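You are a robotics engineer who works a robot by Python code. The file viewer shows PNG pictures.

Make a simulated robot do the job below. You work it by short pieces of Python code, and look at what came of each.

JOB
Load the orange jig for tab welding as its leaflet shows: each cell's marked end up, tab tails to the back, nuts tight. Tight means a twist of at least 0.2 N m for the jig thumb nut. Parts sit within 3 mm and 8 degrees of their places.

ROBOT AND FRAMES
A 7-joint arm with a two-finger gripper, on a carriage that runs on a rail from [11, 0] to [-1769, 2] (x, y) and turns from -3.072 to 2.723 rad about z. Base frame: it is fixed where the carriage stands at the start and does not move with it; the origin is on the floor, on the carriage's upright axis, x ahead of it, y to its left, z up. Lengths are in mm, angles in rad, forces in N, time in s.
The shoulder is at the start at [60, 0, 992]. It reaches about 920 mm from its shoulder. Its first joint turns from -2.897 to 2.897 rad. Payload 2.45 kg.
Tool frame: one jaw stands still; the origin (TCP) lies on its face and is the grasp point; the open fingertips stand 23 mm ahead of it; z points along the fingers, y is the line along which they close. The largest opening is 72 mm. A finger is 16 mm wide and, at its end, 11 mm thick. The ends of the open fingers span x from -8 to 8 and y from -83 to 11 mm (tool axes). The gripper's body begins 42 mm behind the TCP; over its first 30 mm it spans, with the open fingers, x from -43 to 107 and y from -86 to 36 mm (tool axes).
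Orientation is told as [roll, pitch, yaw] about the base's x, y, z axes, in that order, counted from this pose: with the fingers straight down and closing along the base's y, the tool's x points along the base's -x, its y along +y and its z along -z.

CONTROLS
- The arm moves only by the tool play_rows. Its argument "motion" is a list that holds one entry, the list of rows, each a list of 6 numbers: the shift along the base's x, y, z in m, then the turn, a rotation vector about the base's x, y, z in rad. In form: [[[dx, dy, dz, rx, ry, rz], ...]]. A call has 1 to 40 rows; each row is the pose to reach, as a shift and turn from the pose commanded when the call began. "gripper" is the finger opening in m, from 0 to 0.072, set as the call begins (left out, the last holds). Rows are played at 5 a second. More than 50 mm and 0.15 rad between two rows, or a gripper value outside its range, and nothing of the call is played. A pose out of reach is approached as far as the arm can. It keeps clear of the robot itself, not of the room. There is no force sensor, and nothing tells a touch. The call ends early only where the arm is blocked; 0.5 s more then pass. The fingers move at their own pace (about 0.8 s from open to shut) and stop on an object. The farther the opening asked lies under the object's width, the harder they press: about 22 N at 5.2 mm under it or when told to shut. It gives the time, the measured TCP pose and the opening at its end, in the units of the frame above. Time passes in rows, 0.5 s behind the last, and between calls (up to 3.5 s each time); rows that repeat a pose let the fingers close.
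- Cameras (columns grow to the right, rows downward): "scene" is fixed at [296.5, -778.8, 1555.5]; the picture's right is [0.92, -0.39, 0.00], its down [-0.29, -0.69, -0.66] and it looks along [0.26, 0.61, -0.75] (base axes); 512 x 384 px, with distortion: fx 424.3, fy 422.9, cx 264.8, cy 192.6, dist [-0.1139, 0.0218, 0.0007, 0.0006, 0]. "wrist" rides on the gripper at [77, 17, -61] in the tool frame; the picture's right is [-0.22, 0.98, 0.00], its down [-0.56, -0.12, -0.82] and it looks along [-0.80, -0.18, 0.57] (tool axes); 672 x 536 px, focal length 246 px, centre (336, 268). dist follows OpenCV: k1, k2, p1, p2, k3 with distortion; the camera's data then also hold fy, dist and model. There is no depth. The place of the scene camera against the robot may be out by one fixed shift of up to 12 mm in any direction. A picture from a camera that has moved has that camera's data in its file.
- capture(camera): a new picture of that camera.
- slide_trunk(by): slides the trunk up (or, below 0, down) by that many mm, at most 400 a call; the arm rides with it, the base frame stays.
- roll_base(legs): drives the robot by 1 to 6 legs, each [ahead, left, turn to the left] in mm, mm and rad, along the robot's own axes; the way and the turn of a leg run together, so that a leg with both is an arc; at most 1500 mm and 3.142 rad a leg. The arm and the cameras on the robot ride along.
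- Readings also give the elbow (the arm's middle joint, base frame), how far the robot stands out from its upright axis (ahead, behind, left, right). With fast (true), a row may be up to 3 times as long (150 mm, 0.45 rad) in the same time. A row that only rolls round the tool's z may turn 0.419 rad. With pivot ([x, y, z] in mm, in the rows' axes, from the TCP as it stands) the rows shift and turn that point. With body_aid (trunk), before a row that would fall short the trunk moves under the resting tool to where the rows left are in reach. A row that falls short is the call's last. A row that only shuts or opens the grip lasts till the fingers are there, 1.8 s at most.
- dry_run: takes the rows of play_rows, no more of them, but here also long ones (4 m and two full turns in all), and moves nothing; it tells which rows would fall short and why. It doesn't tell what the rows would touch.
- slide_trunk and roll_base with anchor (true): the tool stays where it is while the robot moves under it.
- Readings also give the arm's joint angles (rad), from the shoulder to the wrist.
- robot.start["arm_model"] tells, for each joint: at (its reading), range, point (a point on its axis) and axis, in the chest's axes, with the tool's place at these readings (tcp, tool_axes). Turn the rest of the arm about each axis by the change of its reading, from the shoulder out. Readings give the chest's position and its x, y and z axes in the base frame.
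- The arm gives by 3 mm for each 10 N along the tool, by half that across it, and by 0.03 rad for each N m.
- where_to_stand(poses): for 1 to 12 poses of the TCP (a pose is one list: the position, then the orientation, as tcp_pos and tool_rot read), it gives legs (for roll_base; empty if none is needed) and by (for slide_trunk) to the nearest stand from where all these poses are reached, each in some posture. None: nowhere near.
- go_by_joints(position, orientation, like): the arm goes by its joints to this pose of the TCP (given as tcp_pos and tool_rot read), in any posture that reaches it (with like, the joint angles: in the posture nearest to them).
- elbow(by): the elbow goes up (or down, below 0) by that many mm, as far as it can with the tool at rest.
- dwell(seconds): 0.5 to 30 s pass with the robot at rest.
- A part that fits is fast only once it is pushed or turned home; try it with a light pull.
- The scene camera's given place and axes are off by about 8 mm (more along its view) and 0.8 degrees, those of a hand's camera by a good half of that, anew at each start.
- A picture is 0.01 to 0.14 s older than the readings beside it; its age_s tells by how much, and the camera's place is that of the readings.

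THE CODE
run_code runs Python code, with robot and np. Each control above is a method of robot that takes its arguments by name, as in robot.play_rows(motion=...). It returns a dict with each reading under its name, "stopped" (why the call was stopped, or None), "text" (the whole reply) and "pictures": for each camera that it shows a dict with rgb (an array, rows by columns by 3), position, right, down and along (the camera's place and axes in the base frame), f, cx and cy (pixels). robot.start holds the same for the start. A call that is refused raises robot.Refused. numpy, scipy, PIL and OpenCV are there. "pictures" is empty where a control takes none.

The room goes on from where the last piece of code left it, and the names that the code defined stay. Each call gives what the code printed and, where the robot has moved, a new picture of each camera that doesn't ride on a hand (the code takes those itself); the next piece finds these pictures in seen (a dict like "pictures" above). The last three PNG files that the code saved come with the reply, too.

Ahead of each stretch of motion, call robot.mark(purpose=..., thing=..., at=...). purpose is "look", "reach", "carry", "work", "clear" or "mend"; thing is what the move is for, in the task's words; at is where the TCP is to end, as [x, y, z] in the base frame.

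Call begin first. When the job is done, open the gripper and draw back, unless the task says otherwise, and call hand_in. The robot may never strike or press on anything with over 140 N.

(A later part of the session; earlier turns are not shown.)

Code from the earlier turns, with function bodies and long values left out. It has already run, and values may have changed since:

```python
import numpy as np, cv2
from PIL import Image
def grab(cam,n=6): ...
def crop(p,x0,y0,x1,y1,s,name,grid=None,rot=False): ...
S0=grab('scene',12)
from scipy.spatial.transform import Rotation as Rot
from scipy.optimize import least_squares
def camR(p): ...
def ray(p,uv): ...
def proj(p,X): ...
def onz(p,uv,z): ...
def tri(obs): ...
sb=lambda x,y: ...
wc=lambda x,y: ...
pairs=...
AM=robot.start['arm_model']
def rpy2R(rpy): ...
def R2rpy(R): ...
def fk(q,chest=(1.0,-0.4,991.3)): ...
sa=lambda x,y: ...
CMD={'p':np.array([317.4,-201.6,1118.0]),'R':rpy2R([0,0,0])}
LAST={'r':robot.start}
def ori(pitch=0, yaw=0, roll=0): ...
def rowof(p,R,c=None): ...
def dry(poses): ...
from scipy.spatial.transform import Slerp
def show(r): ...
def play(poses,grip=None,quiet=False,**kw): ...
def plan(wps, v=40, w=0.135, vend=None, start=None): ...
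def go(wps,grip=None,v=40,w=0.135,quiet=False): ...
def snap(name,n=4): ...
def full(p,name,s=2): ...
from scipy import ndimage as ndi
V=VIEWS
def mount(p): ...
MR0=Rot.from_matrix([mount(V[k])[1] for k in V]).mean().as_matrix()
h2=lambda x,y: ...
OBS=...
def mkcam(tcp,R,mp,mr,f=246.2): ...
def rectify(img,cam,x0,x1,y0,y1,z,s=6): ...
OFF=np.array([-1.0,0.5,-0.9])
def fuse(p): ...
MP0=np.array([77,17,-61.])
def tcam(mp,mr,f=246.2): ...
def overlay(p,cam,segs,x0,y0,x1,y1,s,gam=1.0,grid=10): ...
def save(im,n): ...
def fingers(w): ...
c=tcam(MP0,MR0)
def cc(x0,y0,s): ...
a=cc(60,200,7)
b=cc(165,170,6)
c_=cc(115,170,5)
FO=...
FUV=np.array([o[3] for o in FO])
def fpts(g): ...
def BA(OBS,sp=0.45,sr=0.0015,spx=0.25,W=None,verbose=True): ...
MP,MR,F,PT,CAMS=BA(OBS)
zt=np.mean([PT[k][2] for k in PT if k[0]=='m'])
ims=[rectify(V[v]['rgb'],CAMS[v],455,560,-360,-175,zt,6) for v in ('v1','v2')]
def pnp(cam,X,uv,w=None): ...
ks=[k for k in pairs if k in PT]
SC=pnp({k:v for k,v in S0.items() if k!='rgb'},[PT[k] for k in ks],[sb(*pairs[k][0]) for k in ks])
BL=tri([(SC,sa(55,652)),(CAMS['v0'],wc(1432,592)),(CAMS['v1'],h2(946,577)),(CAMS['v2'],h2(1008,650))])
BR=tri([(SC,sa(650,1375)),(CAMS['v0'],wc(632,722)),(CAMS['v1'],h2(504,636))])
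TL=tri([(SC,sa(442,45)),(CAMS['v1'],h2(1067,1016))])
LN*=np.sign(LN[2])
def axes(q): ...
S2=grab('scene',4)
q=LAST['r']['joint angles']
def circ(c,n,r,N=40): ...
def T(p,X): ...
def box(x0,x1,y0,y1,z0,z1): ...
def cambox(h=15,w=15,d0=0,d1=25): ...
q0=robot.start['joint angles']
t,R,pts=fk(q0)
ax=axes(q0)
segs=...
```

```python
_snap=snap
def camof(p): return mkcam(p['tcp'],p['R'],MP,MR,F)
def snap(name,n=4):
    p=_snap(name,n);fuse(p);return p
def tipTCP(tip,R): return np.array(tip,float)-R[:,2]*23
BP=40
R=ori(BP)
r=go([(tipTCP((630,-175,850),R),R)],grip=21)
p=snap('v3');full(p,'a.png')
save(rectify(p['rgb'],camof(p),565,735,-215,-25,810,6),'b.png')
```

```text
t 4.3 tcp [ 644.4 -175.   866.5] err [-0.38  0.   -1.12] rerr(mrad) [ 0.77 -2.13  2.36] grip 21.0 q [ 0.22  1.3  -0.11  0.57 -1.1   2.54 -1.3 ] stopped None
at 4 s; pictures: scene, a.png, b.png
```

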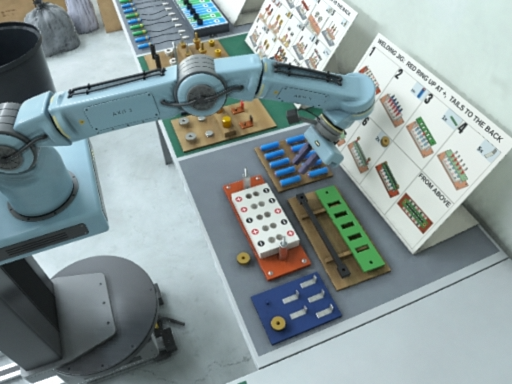

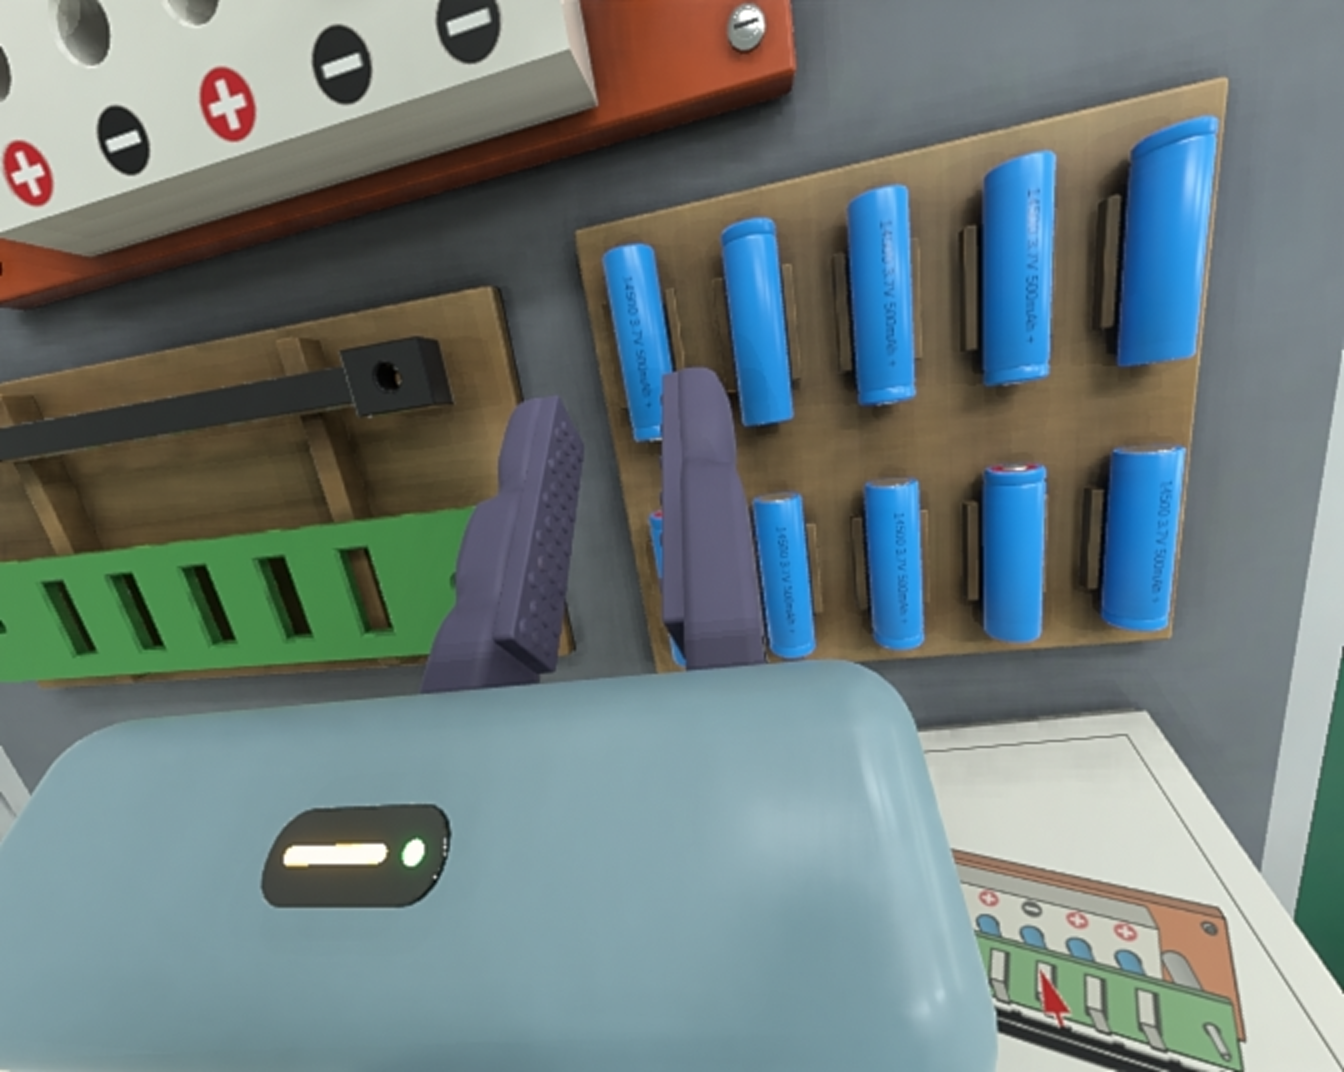

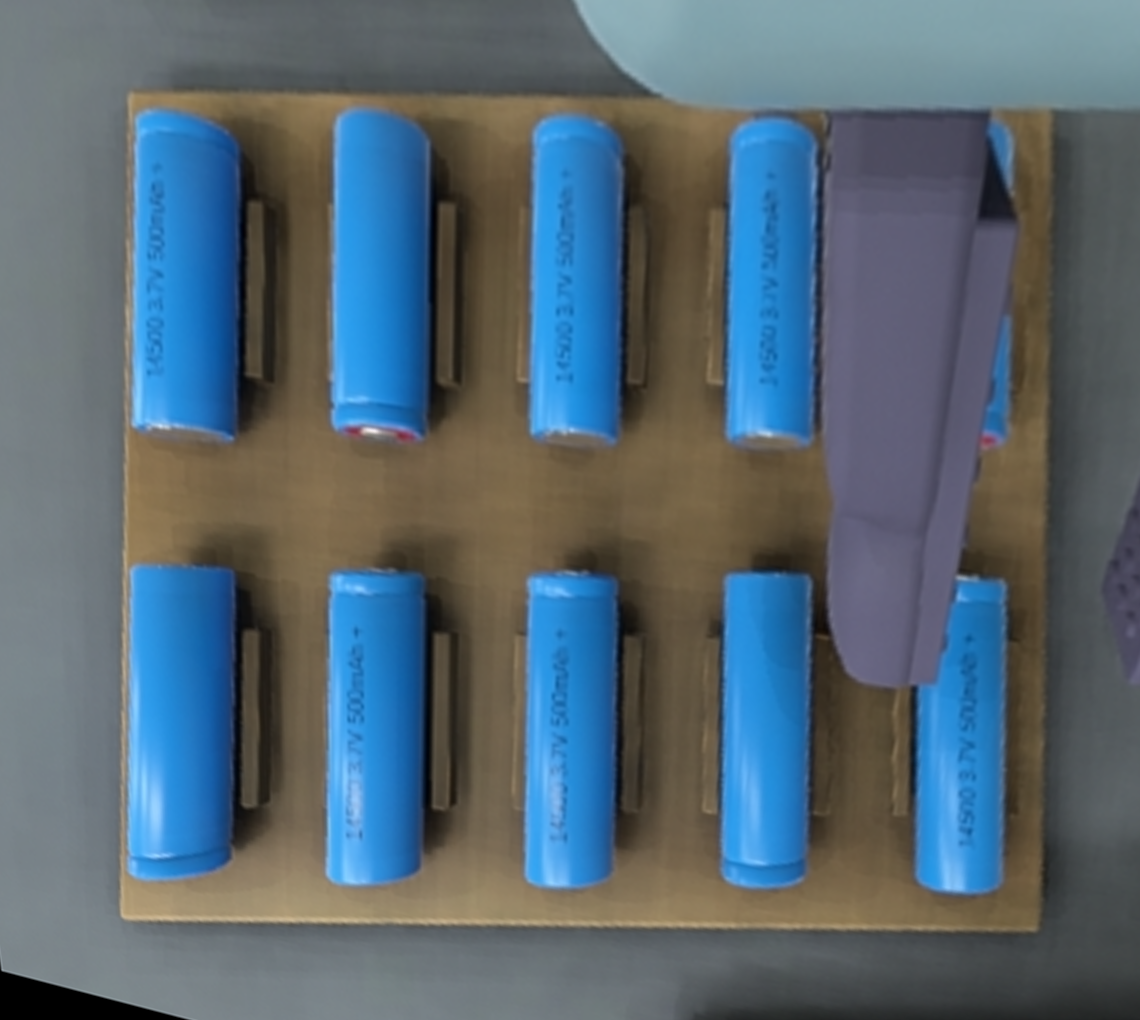

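```python
def samp(ch,uv): return ndi.map_coordinates(ch,[uv[...,1],uv[...,0]],order=1,mode='constant',cval=np.nan)
def edge1(ch,uv,nrm,L,sign,thr):
    # strongest step along nrm within +-L px; sign=+1: rises along nrm
    t=np.arange(-L-1.5,L+1.51,.25);pr=samp(ch,uv[:,None,:]+t[None,:,None]*nrm[:,None,:])
    bad=np.isnan(pr).any(1);pr=np.nan_to_num(pr)
    g=sign*ndi.gaussian_filter1d(pr,2.4,axis=1,order=1)*4;g[:,:6]=0;g[:,-6:]=0
    i=np.clip(g.argmax(1),1,len(t)-2);k=np.arange(len(i));a,b,c=g[k,i-1],g[k,i],g[k,i+1]
    off=t[i]+.25*np.clip(.5*(a-c)/np.minimum(a-2*b+c,-1e-9),-1,1)
    return off,(b>thr)&~bad&(i>6)&(i<len(t)-7)
def fitcirc(p,cam,C,r,ch=None,sign=1,L=3,thr=12,minfrac=.6,n=(0,0,1)):
    ch=p['rgb'][...,1].astype(float) if ch is None else ch
    C=np.array(C,float);th=np.linspace(0,2*np.pi,48,endpoint=False);D=np.c_[np.cos(th),np.sin(th),0*th]
    if (C-cam['position'])@cam['along']<15: return None
    for it in range(3):
        uv=proj(cam,C+r*D);tg=np.roll(uv,-1,0)-np.roll(uv,1,0);nr=np.c_[tg[:,1],-tg[:,0]];nr/=np.linalg.norm(nr,axis=1)[:,None]
        nr*=np.sign(np.sum(nr*(uv-proj(cam,C)),1))[:,None]
        off,ok=edge1(ch,uv,nr,L if it==0 else 1.5,sign,thr)
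        if ok.mean()<minfrac: return None
        e=uv+off[:,None]*nr
        f=lambda x:(np.sum((proj(cam,C+[x[0],x[1],0]+r*D)-e)*nr,1)+x[2])[ok]
        s=least_squares(f,np.zeros(3),loss='cauchy',f_scale=.3)
        C=C+[s.x[0],s.x[1],0]
    inl=(np.abs(s.fun)<.5).sum()/48
    if inl<minfrac: return None
    return C,s.x[2],inl
for i in range(1,6):
    for rw,x in (('F',476.6),('B',542.8)):
        PT.setdefault(f'm{rw}{i}',np.array([x,-206.2-32*(i-1),831.4]))
def marks(p,cam,L=3):
    o={}
    for k in [k for k in PT if k[0]=='m']:
        f=fitcirc(p,cam,PT[k],7.2,L=L,minfrac=.7)
        if f: o[k]=proj(cam,f[0])[0]
    return o
CAMS['v3']=camof(V['v3']);OBS['v3']={k:h2(*v) for k,v in dict(sc2=(746,27),tray1=(1227,80),barh1=(388,376),tray2=(577,231),tray3=(1170,636),wood2=(497,287)).items()}
OBS['v2'].update(barh1=h2(616,505),tray3=h2(1025,616));OBS['v1'].update(tray2=h2(746,436))
for v in ['v0','v1','v2','v3']:
    m=marks(V[v],CAMS[v],L=2.5 if v!='v3' else 4);print(v,{k:(m[k]-proj(CAMS[v],PT[k])[0]).round(1).tolist() for k in m})
    OBS[v].update(m)
MP,MR,F,PT,CAMS=BA(OBS,spx=.15,W={k:.4 for k in PT if k[0]!='m'})
for k,v in PT.items(): print(k,v)
```

```text
v0 {'mB3': [0.2, 0.1], 'mB5': [0.3, 0.3], 'mF1': [0.1, 0.2], 'mF2': [-0.0, 0.2], 'mF3': [-0.0, 0.2], 'mF4': [0.1, 0.2], 'mF5': [0.1, 0.3], 'mB4': [0.2, 0.1]}
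v1 {'mB3': [0.1, 0.2], 'mB5': [0.2, 0.5], 'mF1': [-0.0, 0.3], 'mF2': [-0.3, 0.2], 'mF3': [-0.3, 0.2], 'mF4': [0.0, 0.2], 'mF5': [0.1, 0.4], 'mB4': [-0.0, 0.2]}
v2 {'mB3': [-0.0, -0.1], 'mB5': [0.1, 0.3], 'mF1': [0.3, 0.7], 'mF2': [-0.1, 0.1], 'mF3': [-0.1, 0.3], 'mF4': [0.2, -0.0], 'mF5': [0.4, 0.4], 'mB1': [-0.1, -0.2], 'mB2': [-0.1, 0.0], 'mB4': [-0.0, -0.1]}
v3 {'mB3': [-0.0, 0.5], 'mB5': [0.7, 0.8], 'mB2': [-0.2, 1.4], 'mB4': [0.9, 1.1]}
mount d [-8.22 -1.65  0.98] +- [0.47 0.21 0.68] rot mrad [  2.51  -3.61 -10.53] +- [1.83 1.75 1.71] f 246.39571309773498 finger [  0.79   7.68   7.42  23.07 -30.63] frms 0.38
v0 [-0.36  0.21  0.03] [ 0.19  0.21 -0.36] rms 0.28
v1 [0.58 0.06 0.08] [0.72 0.28 0.14] rms 0.22
v2 [-0.05 -0.49 -0.49] [-0.29  0.56  0.26] rms 0.21
v3 [-0.11  0.17  0.34] [-0.46 -0.74  0.28] rms 0.13
barh1 [ 608.52 -253.49  827.14]
barh2 [ 600.88 -451.92  828.79]
base1 [ 462.42 -135.66  806.09]
base3 [ 461.89 -402.94  808.61]
blue1 [ 418.67 -423.23  802.06]
blue2 [ 417.98 -524.91  802.82]
blue3 [ 562.08 -425.52  801.52]
hB3 [ 517.67 -270.43  831.07]
hB4 [ 517.88 -302.31  830.83]
hB5 [ 517.87 -334.52  830.33]
hF1 [ 500.26 -206.23  829.88]
hF2 [ 500.1  -238.2   830.57]
hF3 [ 499.87 -270.55  830.72]
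hF4 [ 500.3  -302.03  830.72]
hF5 [ 500.14 -334.42  830.25]
lidh2 [ 665.4  -454.76  818.58]
mB2 [ 542.8  -238.7   831.23]
mB3 [ 542.77 -270.6   831.21]
mB4 [ 542.73 -302.55  831.19]
mB5 [ 542.73 -334.54  831.21]
mF1 [ 476.9  -206.71  831.26]
mF2 [ 476.88 -238.67  831.27]
mF3 [ 476.88 -270.59  831.21]
mF4 [ 476.84 -302.54  831.16]
mF5 [ 476.85 -334.55  831.13]
nutA [ 435.23 -341.28  812.51]
nutB [ 441.51 -499.26  817.99]
sc1 [ 472.81 -146.81  809.75]
sc2 [ 546.71 -146.78  810.02]
sc3 [ 472.5  -394.76  810.15]
stud1 [ 510.12 -171.21  881.83]
stud2 [ 509.68 -369.83  885.12]
tray1 [580.32 -40.38 803.39]
tray2 [ 577.7  -199.07  803.81]
tray3 [721.79 -43.3  805.26]
wood1 [ 577.93 -476.59  803.49]
at 4 s; pictures: none, as the robot has not moved
```

```python
def blue(p):
    a=p['rgb'].astype(float); return 200*(a[...,2]-a[...,0])/(a[...,2]+a[...,0]+30)
def cylsil(cam,C,d,r,ts):
    # silhouette points (both sides) and outward normals in the picture
    d=np.array(d,float);d/=np.linalg.norm(d);w=cam['position']-C;w=w-d*(w@d);D=np.linalg.norm(w);w/=D;s=np.cross(d,w)
    U=[];N=[]
    for sg in (1,-1):
        n=w*r/D+sg*s*np.sqrt(1-(r/D)**2);X=C+np.outer(ts,d)+r*n
        uv=proj(cam,X);t=uv[-1]-uv[0];nr=np.array([t[1],-t[0]])/np.linalg.norm(t)
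        nr*=np.sign(nr@(proj(cam,X[0]+n)[0]-uv[0]));U.append(uv);N.append(np.tile(nr,(len(ts),1)))
    return np.vstack(U),np.vstack(N)
def endsil(cam,C,d,r,t,n=9,span=1.0):
    # outline arc of the end at C+t*d (outer arc in the picture)
    d=np.array(d,float);d/=np.linalg.norm(d);E=C+t*d;w=cam['position']-E;facing=np.sign(t)*(w@d)>0
    w=w-d*(w@d);w/=np.linalg.norm(w);s=np.cross(d,w)
    a=np.linspace(-span,span,n);X=E+r*(np.outer(np.cos(a),w)+np.outer(np.sin(a),s))
    uv=proj(cam,X);tg=np.gradient(uv,axis=0);nr=np.c_[tg[:,1],-tg[:,0]];nr/=np.linalg.norm(nr,axis=1)[:,None]
    nr*=np.sign(np.sum(nr*(proj(cam,X+np.sign(t)*d)-uv),1))[:,None]
    return uv,nr,facing
def cyldraw(cam,C,d,r,h):
    d=np.array(d,float)/np.linalg.norm(d);w=cam['position']-C;w=w-d*(w@d);D=np.linalg.norm(w);w/=D;s=np.cross(d,w)
    return [circ(C+t*d,d,r) for t in (-h,h)]+[np.array([C+t*d+r*(w*r/D+sg*s*np.sqrt(1-(r/D)**2)) for t in (-h,h)]) for sg in (1,-1)]
def fitcell(views,C,yaw=0,r=7.05,h=24.7,free=(1,1,1,1,1,1),L=4):
    x=np.r_[C,yaw,r,h].astype(float);fr=np.array(free,bool);ts=np.linspace(-19,19,20)
    def pts(x,cam):
        d=[np.cos(x[3]),np.sin(x[3]),0];u,n=cylsil(cam,x[:3],d,x[4],ts);U=[u];N=[n];ok=[np.ones(len(u),bool)]
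        for sg in (-1,1):
            u,n,fc=endsil(cam,x[:3],d,x[4]-.4,sg*x[5]);U.append(u);N.append(n);ok.append(np.full(len(u),not fc))
        return np.vstack(U),np.vstack(N),np.concatenate(ok)
    for it in range(3):
        E=[]
        for p,cam in views:
            u,n,o=pts(x,cam);off,ok=edge1(blue(p),u,n,L if it==0 else 2,-1,12);E.append((u+off[:,None]*n,n,ok&o))
        x0=x.copy()
        def f(y):
            z=x0.copy();z[fr]=y
            return np.concatenate([np.sum((pts(z,cam)[0]-e)*n,1)[ok] for (p,cam),(e,n,ok) in zip(views,E)]+[(y-x0[fr])*.05])
        s=least_squares(f,x[fr],loss='cauchy',f_scale=.4);x[fr]=s.x
    return x,np.sqrt(np.median(s.fun**2)),len(s.fun)
CELL={}
for rw,x in (('F',614.5),('B',687.5)):
    for i in range(1,6):
        vs=[(V[v],CAMS[v]) for v in ('v1','v2','v3')]
        o=fitcell(vs,[x,-56.5-32*(i-1),811]);CELL[rw+str(i)]=o[0];print(rw,i,o[0],round(o[0][3]*1e3,1),o[1:])
segs=sum([cyldraw(CAMS['v3'],c[:3],[np.cos(c[3]),np.sin(c[3]),0],c[4],c[5]) for c in CELL.values()],[])
save(overlay(V['v3'],CAMS['v3'],segs,280,30,630,340,4),'a.png')
crop(V['v3'],465,85,600,185,10,'b.png',grid=10)
```

```text
F 1 [615.67 -57.15 811.71  -0.02   7.41  24.63] -17.0 (np.float64(0.17020441110786785), 162)
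code14:9: RuntimeWarning: invalid value encountered in sqrt
  n=w*r/D+sg*s*np.sqrt(1-(r/D)**2);X=C+np.outer(ts,d)+r*n
F 2 [614.76 -88.77 811.43  -0.01   7.62  24.7 ] -10.6 (np.float64(0.22004999535490422), 162)
F 3 [ 614.39 -121.04  812.2    -0.01    7.59   24.6 ] -14.2 (np.float64(0.19857565554834225), 161)
F 4 [ 614.5  -152.72  811.69   -0.02    7.7    24.91] -15.8 (np.float64(0.14747130825071553), 162)
F 5 [ 613.33 -184.35  812.85   -0.01    7.61   24.44] -14.1 (np.float64(0.1981268996613796), 140)
B 1 [689.96 -58.14 811.66  -0.01   7.36  21.42] -14.1 (np.float64(0.1596959979278732), 153)
B 2 [687.54 -88.86 809.54  -0.01   7.77  25.1 ] -12.0 (np.float64(0.1986313964560549), 153)
B 3 [ 688.46 -121.68  811.03   -0.01    7.73   22.37] -14.5 (np.float64(0.17339729634850262), 153)
B 4 [ 690.18 -153.98  813.55   -0.02    7.76   18.5 ] -18.1 (np.float64(0.2007184385103103), 147)
B 5 [ 685.91 -185.28  811.29   -0.02    8.03   24.11] -19.6 (np.float64(0.18992370936014163), 105)
at 4 s; pictures: a.png, b.png
```

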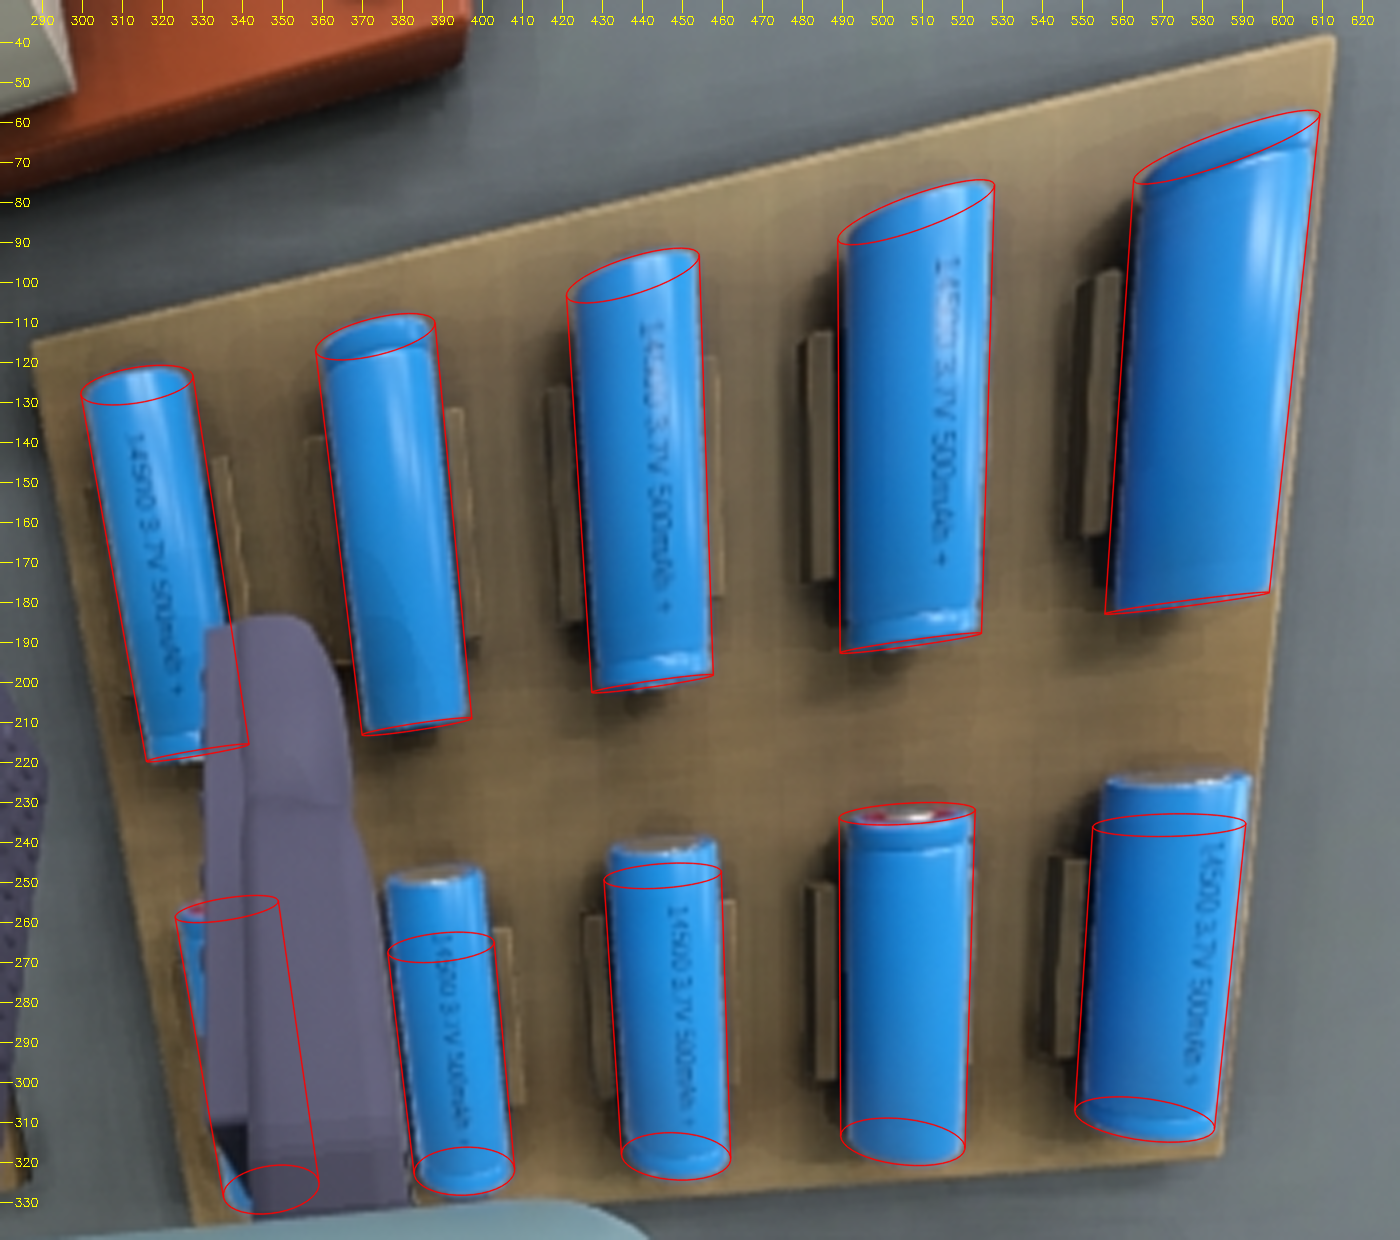

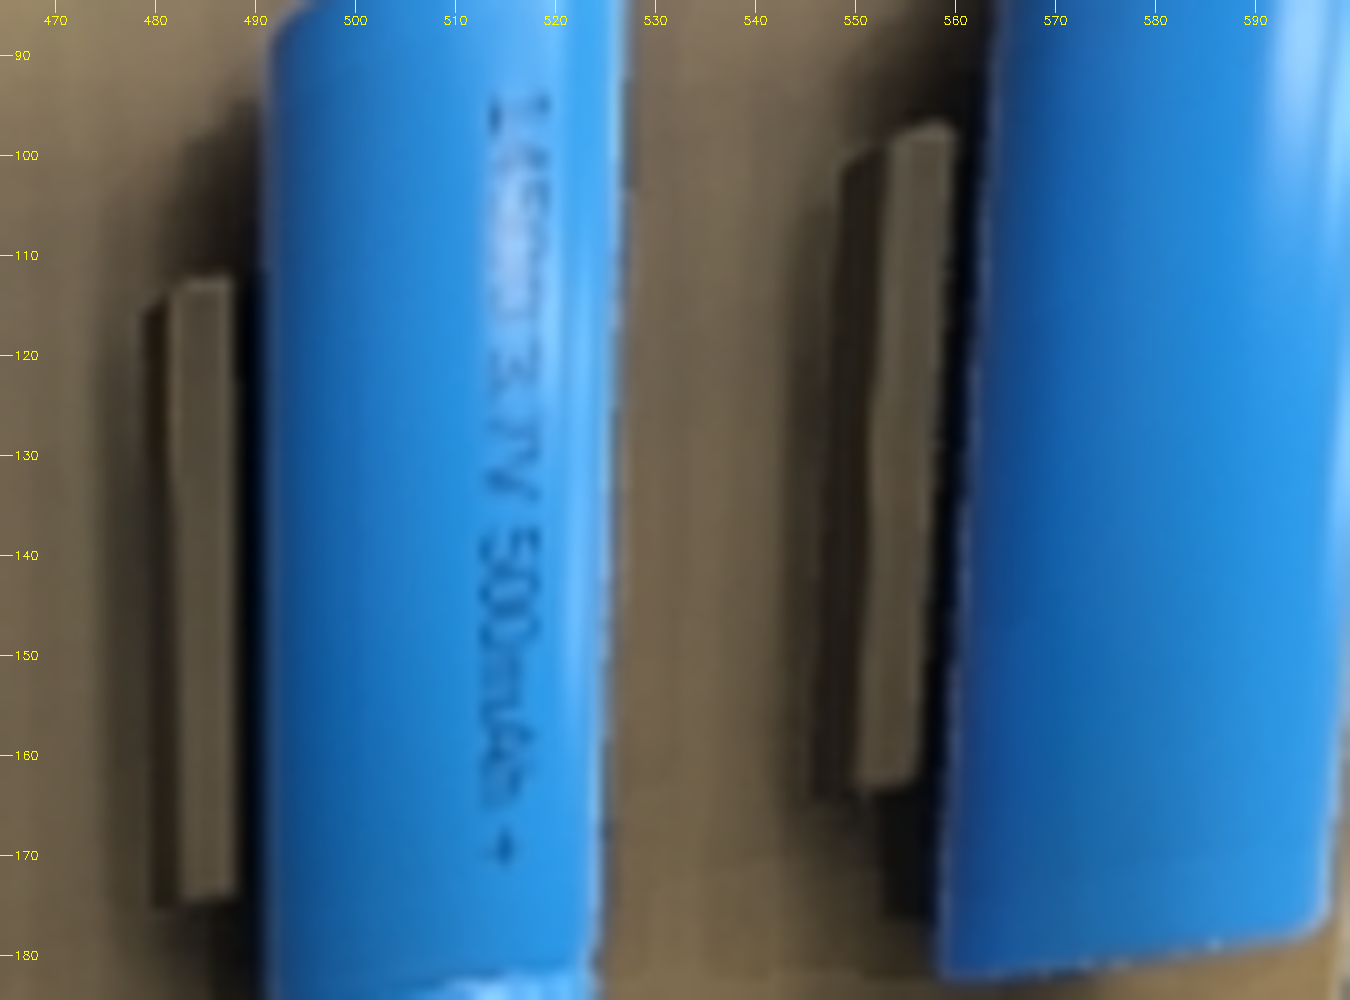

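```python
_blue=blue
def blue(p):
    a=p['rgb'].astype(float); return a[...,2]-0.35*a[...,0]
for rw,x in (('F',614.4),('B',686.4)):
    for i in range(1,6):
        vs=[(V[v],CAMS[v]) for v in ('v2','v3')]
        o=fitcell(vs,[x-.46*(i-3),-120.8-32*(i-3)-(rw=='B'),811],yaw=-.0145,h=24.5,free=(1,1,1,1,1,rw=='F'),L=3);CELL[rw+str(i)]=o[0];print(rw,i,o[0],round(o[0][3]*1e3,1),o[1:])
```

```text
F 1 [615.48 -56.24 811.    -0.01   7.09  24.93] -13.1 (np.float64(0.12578624224486545), 113)
F 2 [614.66 -88.65 811.75  -0.01   7.08  24.74] -11.7 (np.float64(0.08656743342861341), 113)
F 3 [ 614.22 -120.86  812.37   -0.01    7.11   24.56] -15.0 (np.float64(0.08687429284747773), 113)
F 4 [ 614.29 -152.77  812.39   -0.02    7.07   24.68] -15.4 (np.float64(0.07672675243639564), 113)
F 5 [ 613.35 -184.64  812.38   -0.02    7.06   24.62] -15.4 (np.float64(0.08707669094266211), 92)
B 1 [687.82 -57.03 810.81  -0.01   7.12  24.5 ] -12.3 (np.float64(0.09459819328365875), 103)
B 2 [687.68 -89.41 811.32  -0.01   7.15  24.5 ] -10.8 (np.float64(0.11402968399604912), 103)
B 3 [ 685.82 -121.87  812.67   -0.01    7.11   24.5 ] -14.6 (np.float64(0.10664231411536029), 103)
B 4 [ 684.7  -153.8   813.83   -0.02    7.     24.5 ] -15.3 (np.float64(0.08305236602935663), 103)
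B 5 [ 685.33 -185.62  812.8    -0.02    7.16   24.5 ] -16.8 (np.float64(0.07333373247887019), 52)
at 4 s; pictures: none, as the robot has not moved
```

```python
RC=7.08
TY=-0.0145
def RzM(a): return Rot.from_euler('z',a).as_matrix()
def pickpose(c,far=True,b=40,inset=12.5,gap=1.0,dz=0):
    sg=1 if far else -1
    R=RzM(TY)@(ori(b) if far else ori(-b,180))
    d=RzM(TY)@np.array([1.,0,0])
    tip=np.array(c[:3])+sg*d*(24.7-inset)+R[:,1]*(RC+gap)+[0,0,dz]
    return tipTCP(tip,R),R
P,R=pickpose([613.5,-184.65,811.5])
robot.mark(purpose='reach',thing='first cell',at=list(P))
r=go([(P+[0,0,14],R),(P,R)],v=18)
p=snap('v4')
cam=camof(p)
segs=sum([cyldraw(cam,c[:3],[np.cos(c[3]),np.sin(c[3]),0],c[4],c[5]) for c in CELL.values()],[])
save(overlay(p,cam,segs,200,0,672,340,3),'a.png')
crop(p,240,90,420,290,6,'b.png',grid=10)
```

```text
t 5.4 tcp [ 639.  -176.5  831.2] err [-1.6   0.46  2.08] rerr(mrad) [ 0.75 -1.14  1.86] grip 21.0 q [ 0.23  1.33 -0.07  0.62 -1.    2.39 -1.16] stopped None
at 5 s; pictures: scene, a.png, b.png
```

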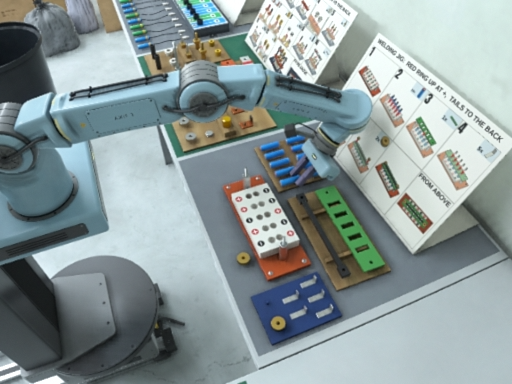

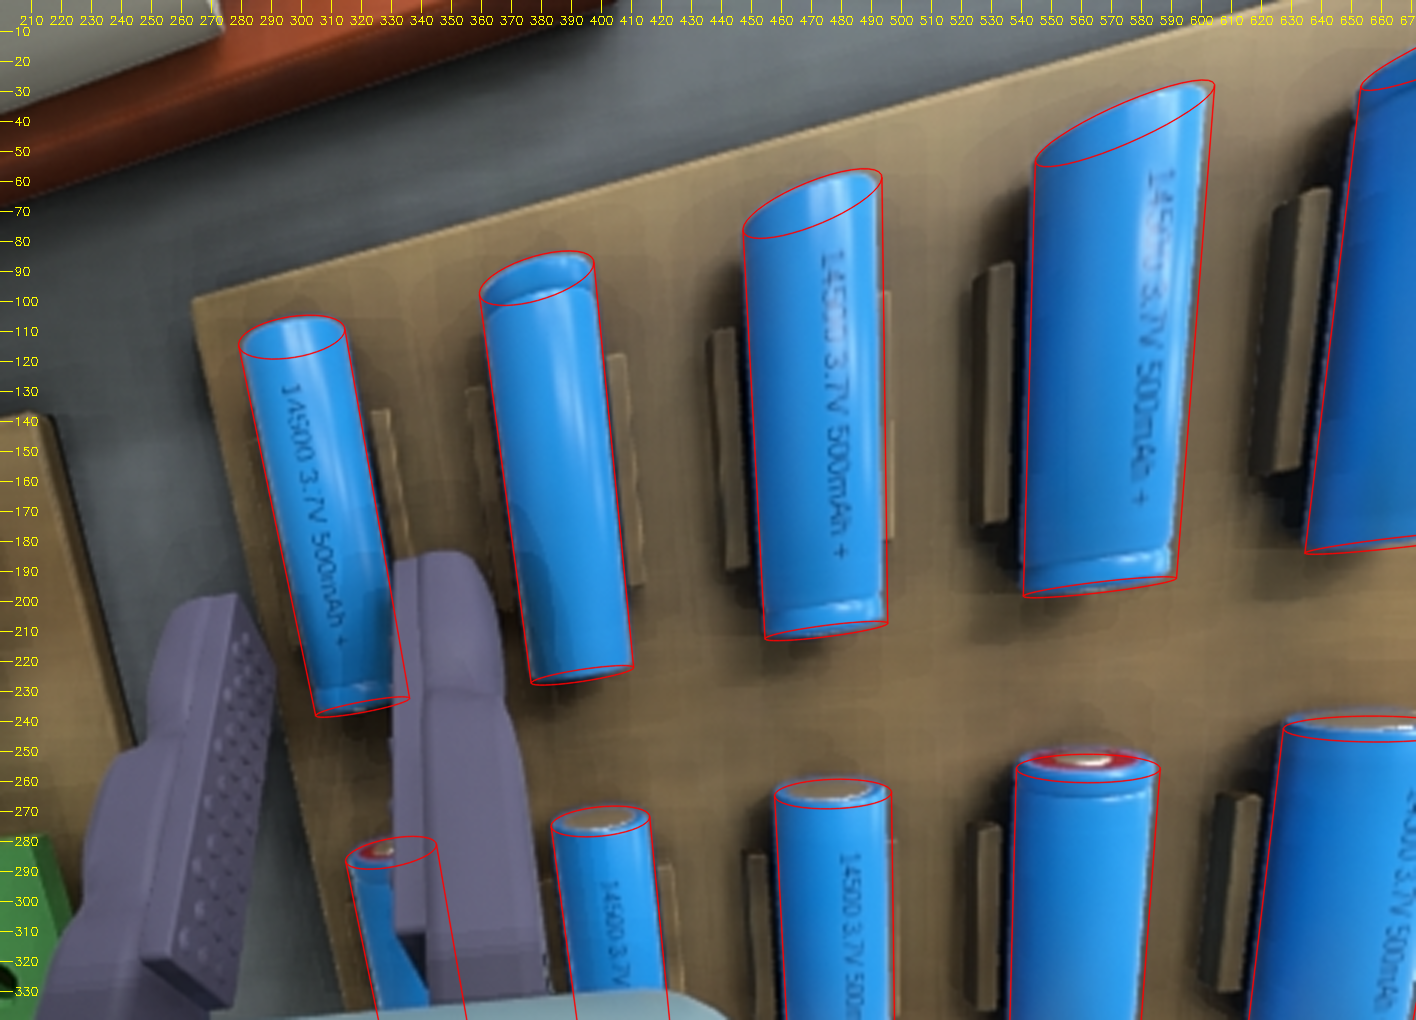

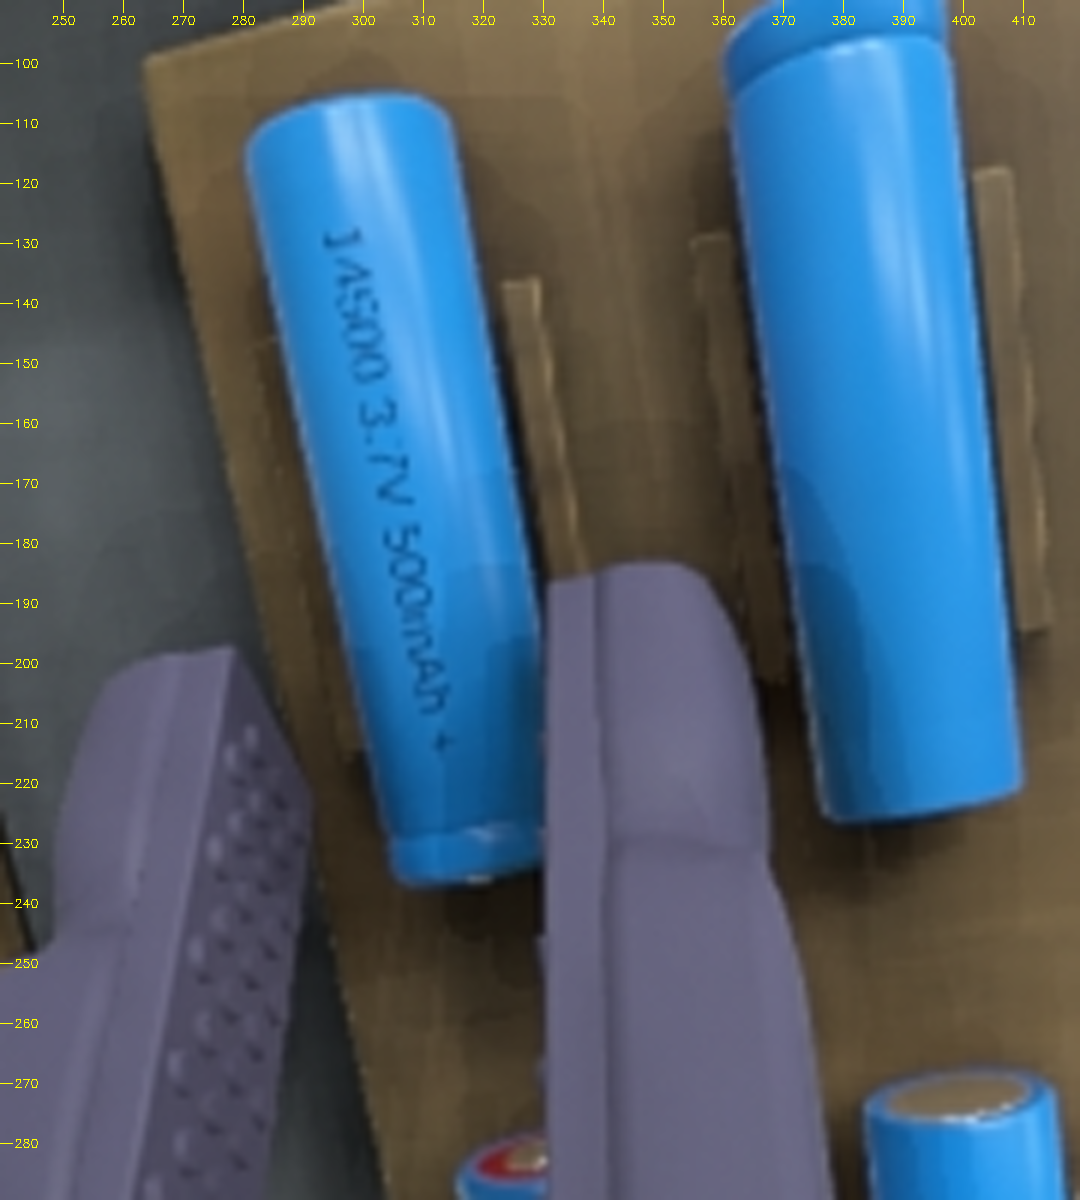

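```python
p=V['v4'];cam=camof(p)
print(p['tcp']-p['cmd'][0],p['read'][0]-p['cmd'][0],fk(p['q'])[0]-p['cmd'][0])
for k in ['F5','F4','F3','F2','B4','B3','B2']:
    o=fitcell([(p,cam)],CELL[k][:3],yaw=-.0145,r=RC,h=24.6,free=(1,1,1,1,0,0),L=3);print(k,o[0],o[0][3]*1e3,o[1:])
    o=fitcell([(V[v],CAMS.get(v,cam)) for v in ('v2','v3','v4')],CELL[k][:3],yaw=-.0145,r=RC,h=24.6,free=(1,1,1,1,1,k[0]=='F'),L=3);print('   all',o[0],o[0][3]*1e3,o[1:])
for z in (803,804,805):
    print(z,onz(cam,(264,99.5),z),onz(CAMS['v3'],h2(577,231),z))
print('tip',T(p,[0,0,23]))
```

```text
[-0.57  0.24  0.63] [-1.6   0.46  2.08] [ 0.35 -0.03  1.26]
F5 [ 612.94 -184.7   811.17   -0.02    7.08   24.6 ] -15.08058233638008 (np.float64(0.06982220197564491), 56)
   all [ 613.15 -184.53  812.24   -0.02    7.     24.47] -15.745223642772254 (np.float64(0.16294846379308286), 145)
F4 [ 613.95 -152.8   811.35   -0.02    7.08   24.6 ] -15.685020331995998 (np.float64(0.09785994765074846), 62)
   all [ 614.23 -152.81  812.11   -0.02    7.03   24.68] -16.02812706337336 (np.float64(0.14448037367929617), 171)
F3 [ 613.88 -120.86  811.26   -0.01    7.08   24.6 ] -13.89039920897378 (np.float64(0.10087016426204114), 62)
   all [ 613.68 -119.9   808.72   -0.01    7.24   25.22] -14.281545257107982 (np.float64(0.11559446887002066), 171)
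F2 [614.35 -89.01 811.32  -0.01   7.08  24.6 ] -12.659105431176394 (np.float64(0.1490608103345015), 62)
   all [614.11 -87.18 808.61  -0.01   7.22  25.26] -12.680351532867249 (np.float64(0.13863148063488048), 171)
B4 [ 684.69 -153.81  811.65   -0.01    7.08   24.6 ] -13.179288026147272 (np.float64(0.053971269769332905), 29)
   all [ 684.94 -153.83  813.26   -0.01    7.01   24.6 ] -11.709303030402847 (np.float64(0.1275962758592434), 127)
B3 [ 685.49 -121.88  811.38   -0.01    7.08   24.6 ] -14.679836673150984 (np.float64(0.0827810102736053), 53)
   all [ 688.4  -120.57  807.73   -0.01    7.33   24.6 ] -14.607106280069878 (np.float64(0.1336344225766367), 152)
B2 [686.88 -89.73 810.97  -0.01   7.08  24.6 ] -12.14322111339041 (np.float64(0.09014286628250855), 53)
   all [689.04 -88.06 808.42  -0.01   7.26  24.6 ] -11.339995068181052 (np.float64(0.11454098459128409), 152)
803 [ 577.41 -199.33  803.  ] [ 577.43 -199.29  803.  ]
804 [ 577.82 -199.01  804.  ] [ 577.77 -199.04  804.  ]
805 [ 578.24 -198.68  805.  ] [ 578.11 -198.78  805.  ]
tip [ 625.26 -176.49  812.12]
at 5 s; pictures: none, as the robot has not moved
```

```python
def boxpts(x0,x1,y0,y1,z0,z1,st=4):
    g=[np.linspace(a,b,max(2,int(abs(b-a)/st)+1)) for a,b in ((x0,x1),(y0,y1),(z0,z1))]
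    G=np.stack(np.meshgrid(*g,indexing='ij'),-1);m=np.zeros(G.shape[:3],bool);m[[0,-1]]=1;m[:,[0,-1]]=1;m[:,:,[0,-1]]=1
    return G[m]
def handpts(w):
    H={'fixed':np.vstack([boxpts(-8,8,0,11,12,23,3),boxpts(-8,8,0,13,1,12,3),boxpts(-9,9,0,18,-42,1)]),
       'moving':np.vstack([boxpts(-8,8,-w-11,-w,12,23,3),boxpts(-8,8,-w-13,-w,1,12,3),boxpts(-9,9,-w-18,-w,-42,1)]),
       'palm':np.vstack([boxpts(-19,19,-86,36,-85,-42),boxpts(-45,-19,-22,22,-105,-58)]),
       'wrist':np.vstack([circ([0,0,z],[0,0,1],r,48) for z,r in [(-80,38),(-90,38),(-100,38),(-110,42),(-120,44),(-130,46),(-140,48),(-150,50),(-160,52),(-170,54),(-182,55),(-195,54),(-208,48),(-220,40),(-232,22)]]),
       'camera':boxpts(-13,13,-13,13,2,26)@np.array([MR0[0],MR0[1],-MR0[2]])+MP0}
    return H
def sdbox(X,lo,hi):
    q=np.abs(X-(np.array(lo)+hi)/2)-(np.array(hi)-lo)/2;return np.linalg.norm(np.maximum(q,0),axis=1)+np.minimum(q.max(1),0)
def sdcyl(X,x,y,r,z1):
    a=np.hypot(X[:,0]-x,X[:,1]-y)-r;b=X[:,2]-z1;return np.hypot(np.maximum(a,0),np.maximum(b,0))+np.minimum(np.maximum(a,b),0)
JX,JY,JZ=509.82,-270.6,831.2
def hole(k): return np.array([JX+(-8.7 if k[0]=='F' else 8.7),JY+32*(3-int(k[1])),JZ])
OB={'table':lambda X:sdbox(X,(380,-1500,700),(1200,800,800)),
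 'tray':lambda X:sdbox(X,(577,-201,800),(722,-40,804.2)),
 'base':lambda X:sdbox(X,(462,-404,800),(557,-136,809)),
 'block':lambda X:sdbox(X,(466.5,-356,800),(553,-185,831.2)),
 'stud1':lambda X:np.minimum(sdcyl(X,JX,-171.4,3.2,886),sdcyl(X,JX,-171.4,9,860)),
 'stud2':lambda X:np.minimum(sdcyl(X,JX,-369.8,3.2,886),sdcyl(X,JX,-369.8,9,860)),
 'bar':lambda X:sdbox(X,(590,-465,800),(619,-240,829)),
 'lid':lambda X:sdbox(X,(640,-472,800),(697,-238,820)),
 'nutA':lambda X:sdcyl(X,435.2,-341.3,16,813),
 'leaflet':lambda X:(X-BL[0])@LN}
def lying(c): return lambda X:np.hypot(np.maximum(np.abs(X[:,0]-c[0])-25,0),np.maximum(np.hypot(X[:,1]-c[1],X[:,2]-c[2])-7.1,0))
def standing(h): return lambda X:sdcyl(X,h[0],h[1],7.1,859.5)
CP={rw+str(i):np.array([x-.46*(i-3),-120.9-31.95*(i-3)-(rw=='B'),811.3]) for rw,x in (('F',614.1),('B',686.1)) for i in range(1,6)}
for k in CP: OB['cell'+k]=lying(CP[k])
def check(poses,w=14,held=None,skip=(),lim=12,start=None):
    H=handpts(w)
    if held is not None: H['held']=held
    al=[start or (CMD['p'],CMD['R'])]+list(poses);best={}
    for i in range(1,len(al)):
        sl=Slerp([0,1],Rot.from_matrix([al[i-1][1],al[i][1]]))
        for t in (.33,.66,1):
            R=sl(t).as_matrix();p=al[i-1][0]*(1-t)+al[i][0]*t
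            for h,X in H.items():
                Y=X@R.T+p
                for o,f in OB.items():
                    if o in skip: continue
                    d=f(Y).min()
                    if d<best.get((h,o),(lim,))[0]: best[(h,o)]=(round(float(d),1),i)
    print('rows',len(poses),'near:',{f'{a}/{b}':v for (a,b),v in sorted(best.items(),key=lambda kv:kv[1])});return best
def cellpts(b=40,inset=12.5):
    d=np.array([np.cos(np.radians(b)),0,np.sin(np.radians(b))]) # toward the free end, tool axes
    return np.vstack([circ(np.array([0,-RC,23])+d*t,d,RC,16) for t in np.linspace(-inset,49.4-inset,8)])
def placepose(h,a=50,far=False,up=0,inset=12.5):
    R=ori(a,180) if far else ori(-a)
    tip=np.array([h[0],h[1],JZ+up+49.4-inset])+R[:,1]*RC
    return tipTCP(tip,R),R
P,R=pickpose([613.3,-184.7,810.4],gap=0.5)
Ph,Rh=placepose(hole('F1'),up=6)
OB.pop('cellF5')
path=plan([(P+[-3,0,30],R),((575,-205,935),ori(5)),((505,-205,925),ori(-35)),(Ph,Rh)],start=(P,R))
check(path,held=cellpts(),start=(P,R))
print(Ph)
```

```text
rows 14 near: {'held/block': (6.0, 14), 'fixed/cellF4': (6.5, 1), 'held/tray': (6.6, 1), 'fixed/tray': (8.5, 1), 'moving/tray': (8.5, 1), 'held/table': (10.8, 1)}
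[ 483.5  -199.52  888.88]
at 5 s; pictures: none, as the robot has not moved
```

```python
r=play([(P,R)]*2,grip=8)
p=snap('v5')
TC=tcam(MP,MR,F)
def heldfit(p,b=40,inset=12.5,L=5,ch=None,sign=-1,thr=10,t0=6):
    # cell in tool axes: G on the axis at the tip plane, direction d to the free end, t of the free end
    ch=blue(p) if ch is None else ch
    x=np.array([0,-RC,np.radians(b),0,49.4-inset])
    def geo(x):
        d=np.array([np.cos(x[2])*np.cos(x[3]),np.sin(x[3]),np.sin(x[2])*np.cos(x[3])]);n=np.array([np.sin(np.radians(b)),0,-np.cos(np.radians(b))])
        return np.array([0,x[1],23])+n*x[0],d
    def pts(x):
        G,d=geo(x);u,n=cylsil(TC,G,d,RC,np.linspace(t0,x[4]-2,24));u2,n2,fc=endsil(TC,G,d,RC-.3,x[4],n=11)
        return np.vstack([u,u2]),np.vstack([n,n2])
    for it in range(3):
        u,n=pts(x);off,ok=edge1(ch,u,n,L if it==0 else 2,sign,thr);e=u+off[:,None]*n
        s=least_squares(lambda y:np.r_[np.sum((pts(y)[0]-e)*n,1)[ok],y[0]*.1,(y[2]-np.radians(b))*5],x,loss='cauchy',f_scale=.3,x_scale=[1,1,.02,.02,1]);x=s.x
    G,d=geo(x)
    print('held: up %.2f y %.2f ang %.2f side %.2f len %.2f  n=%d med %.2f'%(x[0],x[1],np.degrees(x[2]),np.degrees(x[3]),x[4],ok.sum(),np.median(np.abs(s.fun))))
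    return G,d,x[4]
G,d,l=heldfit(p)
save(overlay(p,TC,cyldraw(TC,G+d*(l-24.7),d,RC,24.7),240,90,420,290,6),'a.png')
```

```text
t 6.0 tcp [ 639.2 -176.7  831. ] err [-1.19  0.81  2.98] rerr(mrad) [ 0.74 -2.14  0.86] grip 13.3 q [ 0.23  1.33 -0.07  0.61 -1.01  2.39 -1.16] stopped None
held: up -1.28 y -7.10 ang 40.64 side -1.49 len 37.48  n=59 med 0.05
at 6 s; pictures: scene, a.png
```

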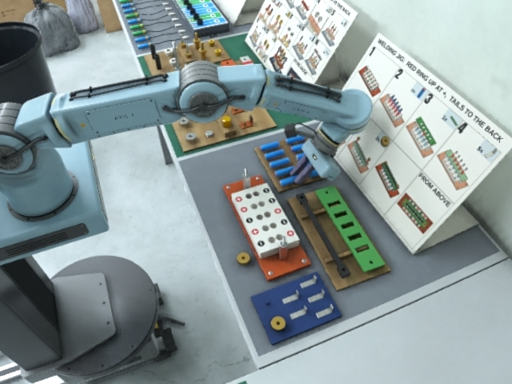

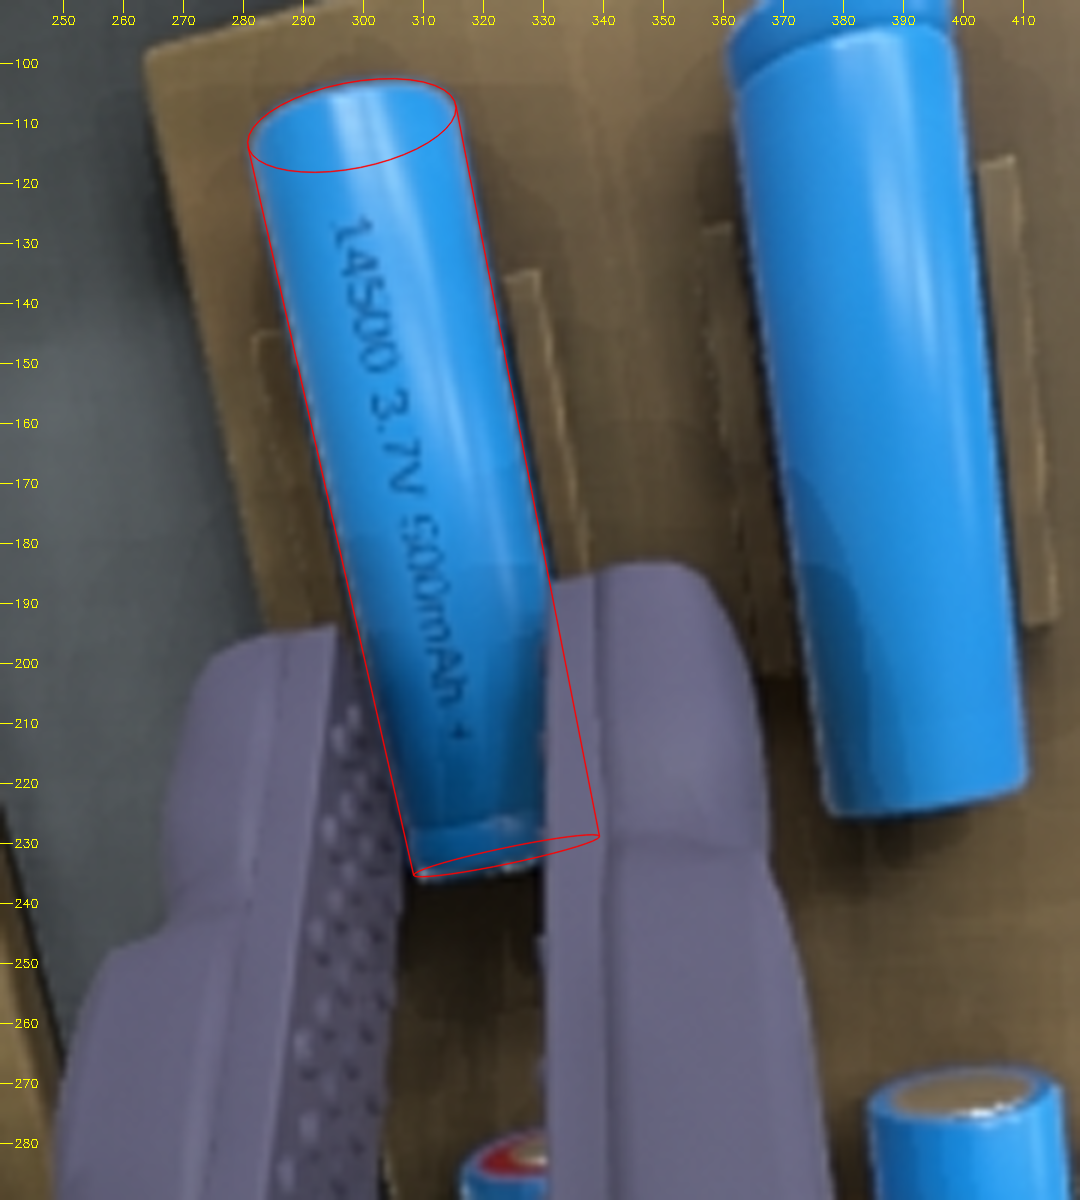

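```python
Ph,Rh=placepose(hole('F1'),up=9);Ph=Ph+[-1.3,0,0]
robot.mark(purpose='carry',thing='first cell',at=list(placepose(hole('F1'),up=-22)[0]))
path=plan([(P+[-3,0,30],R),((575,-205,935),ori(5)),((505,-205,928),ori(-35)),(Ph,Rh)])
r=play(path)
p=snap('v6')
full(p,'a.png')
G,d,l=heldfit(p,ch=blue(p)*0+p['rgb'][...,2].astype(float)-p['rgb'][...,0])
save(overlay(p,TC,cyldraw(TC,G+d*(l-24.7),d,RC,24.7),220,40,420,260,6),'b.png')
```

```text
t 9.2 tcp [ 481.6 -199.7  891.5] err [-0.6  -0.18 -0.38] rerr(mrad) [1.28 2.67 3.53] grip 12.9 q [ 1.27  0.72  0.83  2.4   0.02 -0.56 -0.5 ] stopped None
held: up -6.30 y -7.71 ang 39.26 side -0.51 len 39.14  n=59 med 0.15
at 9 s; pictures: scene, a.png, b.png
```

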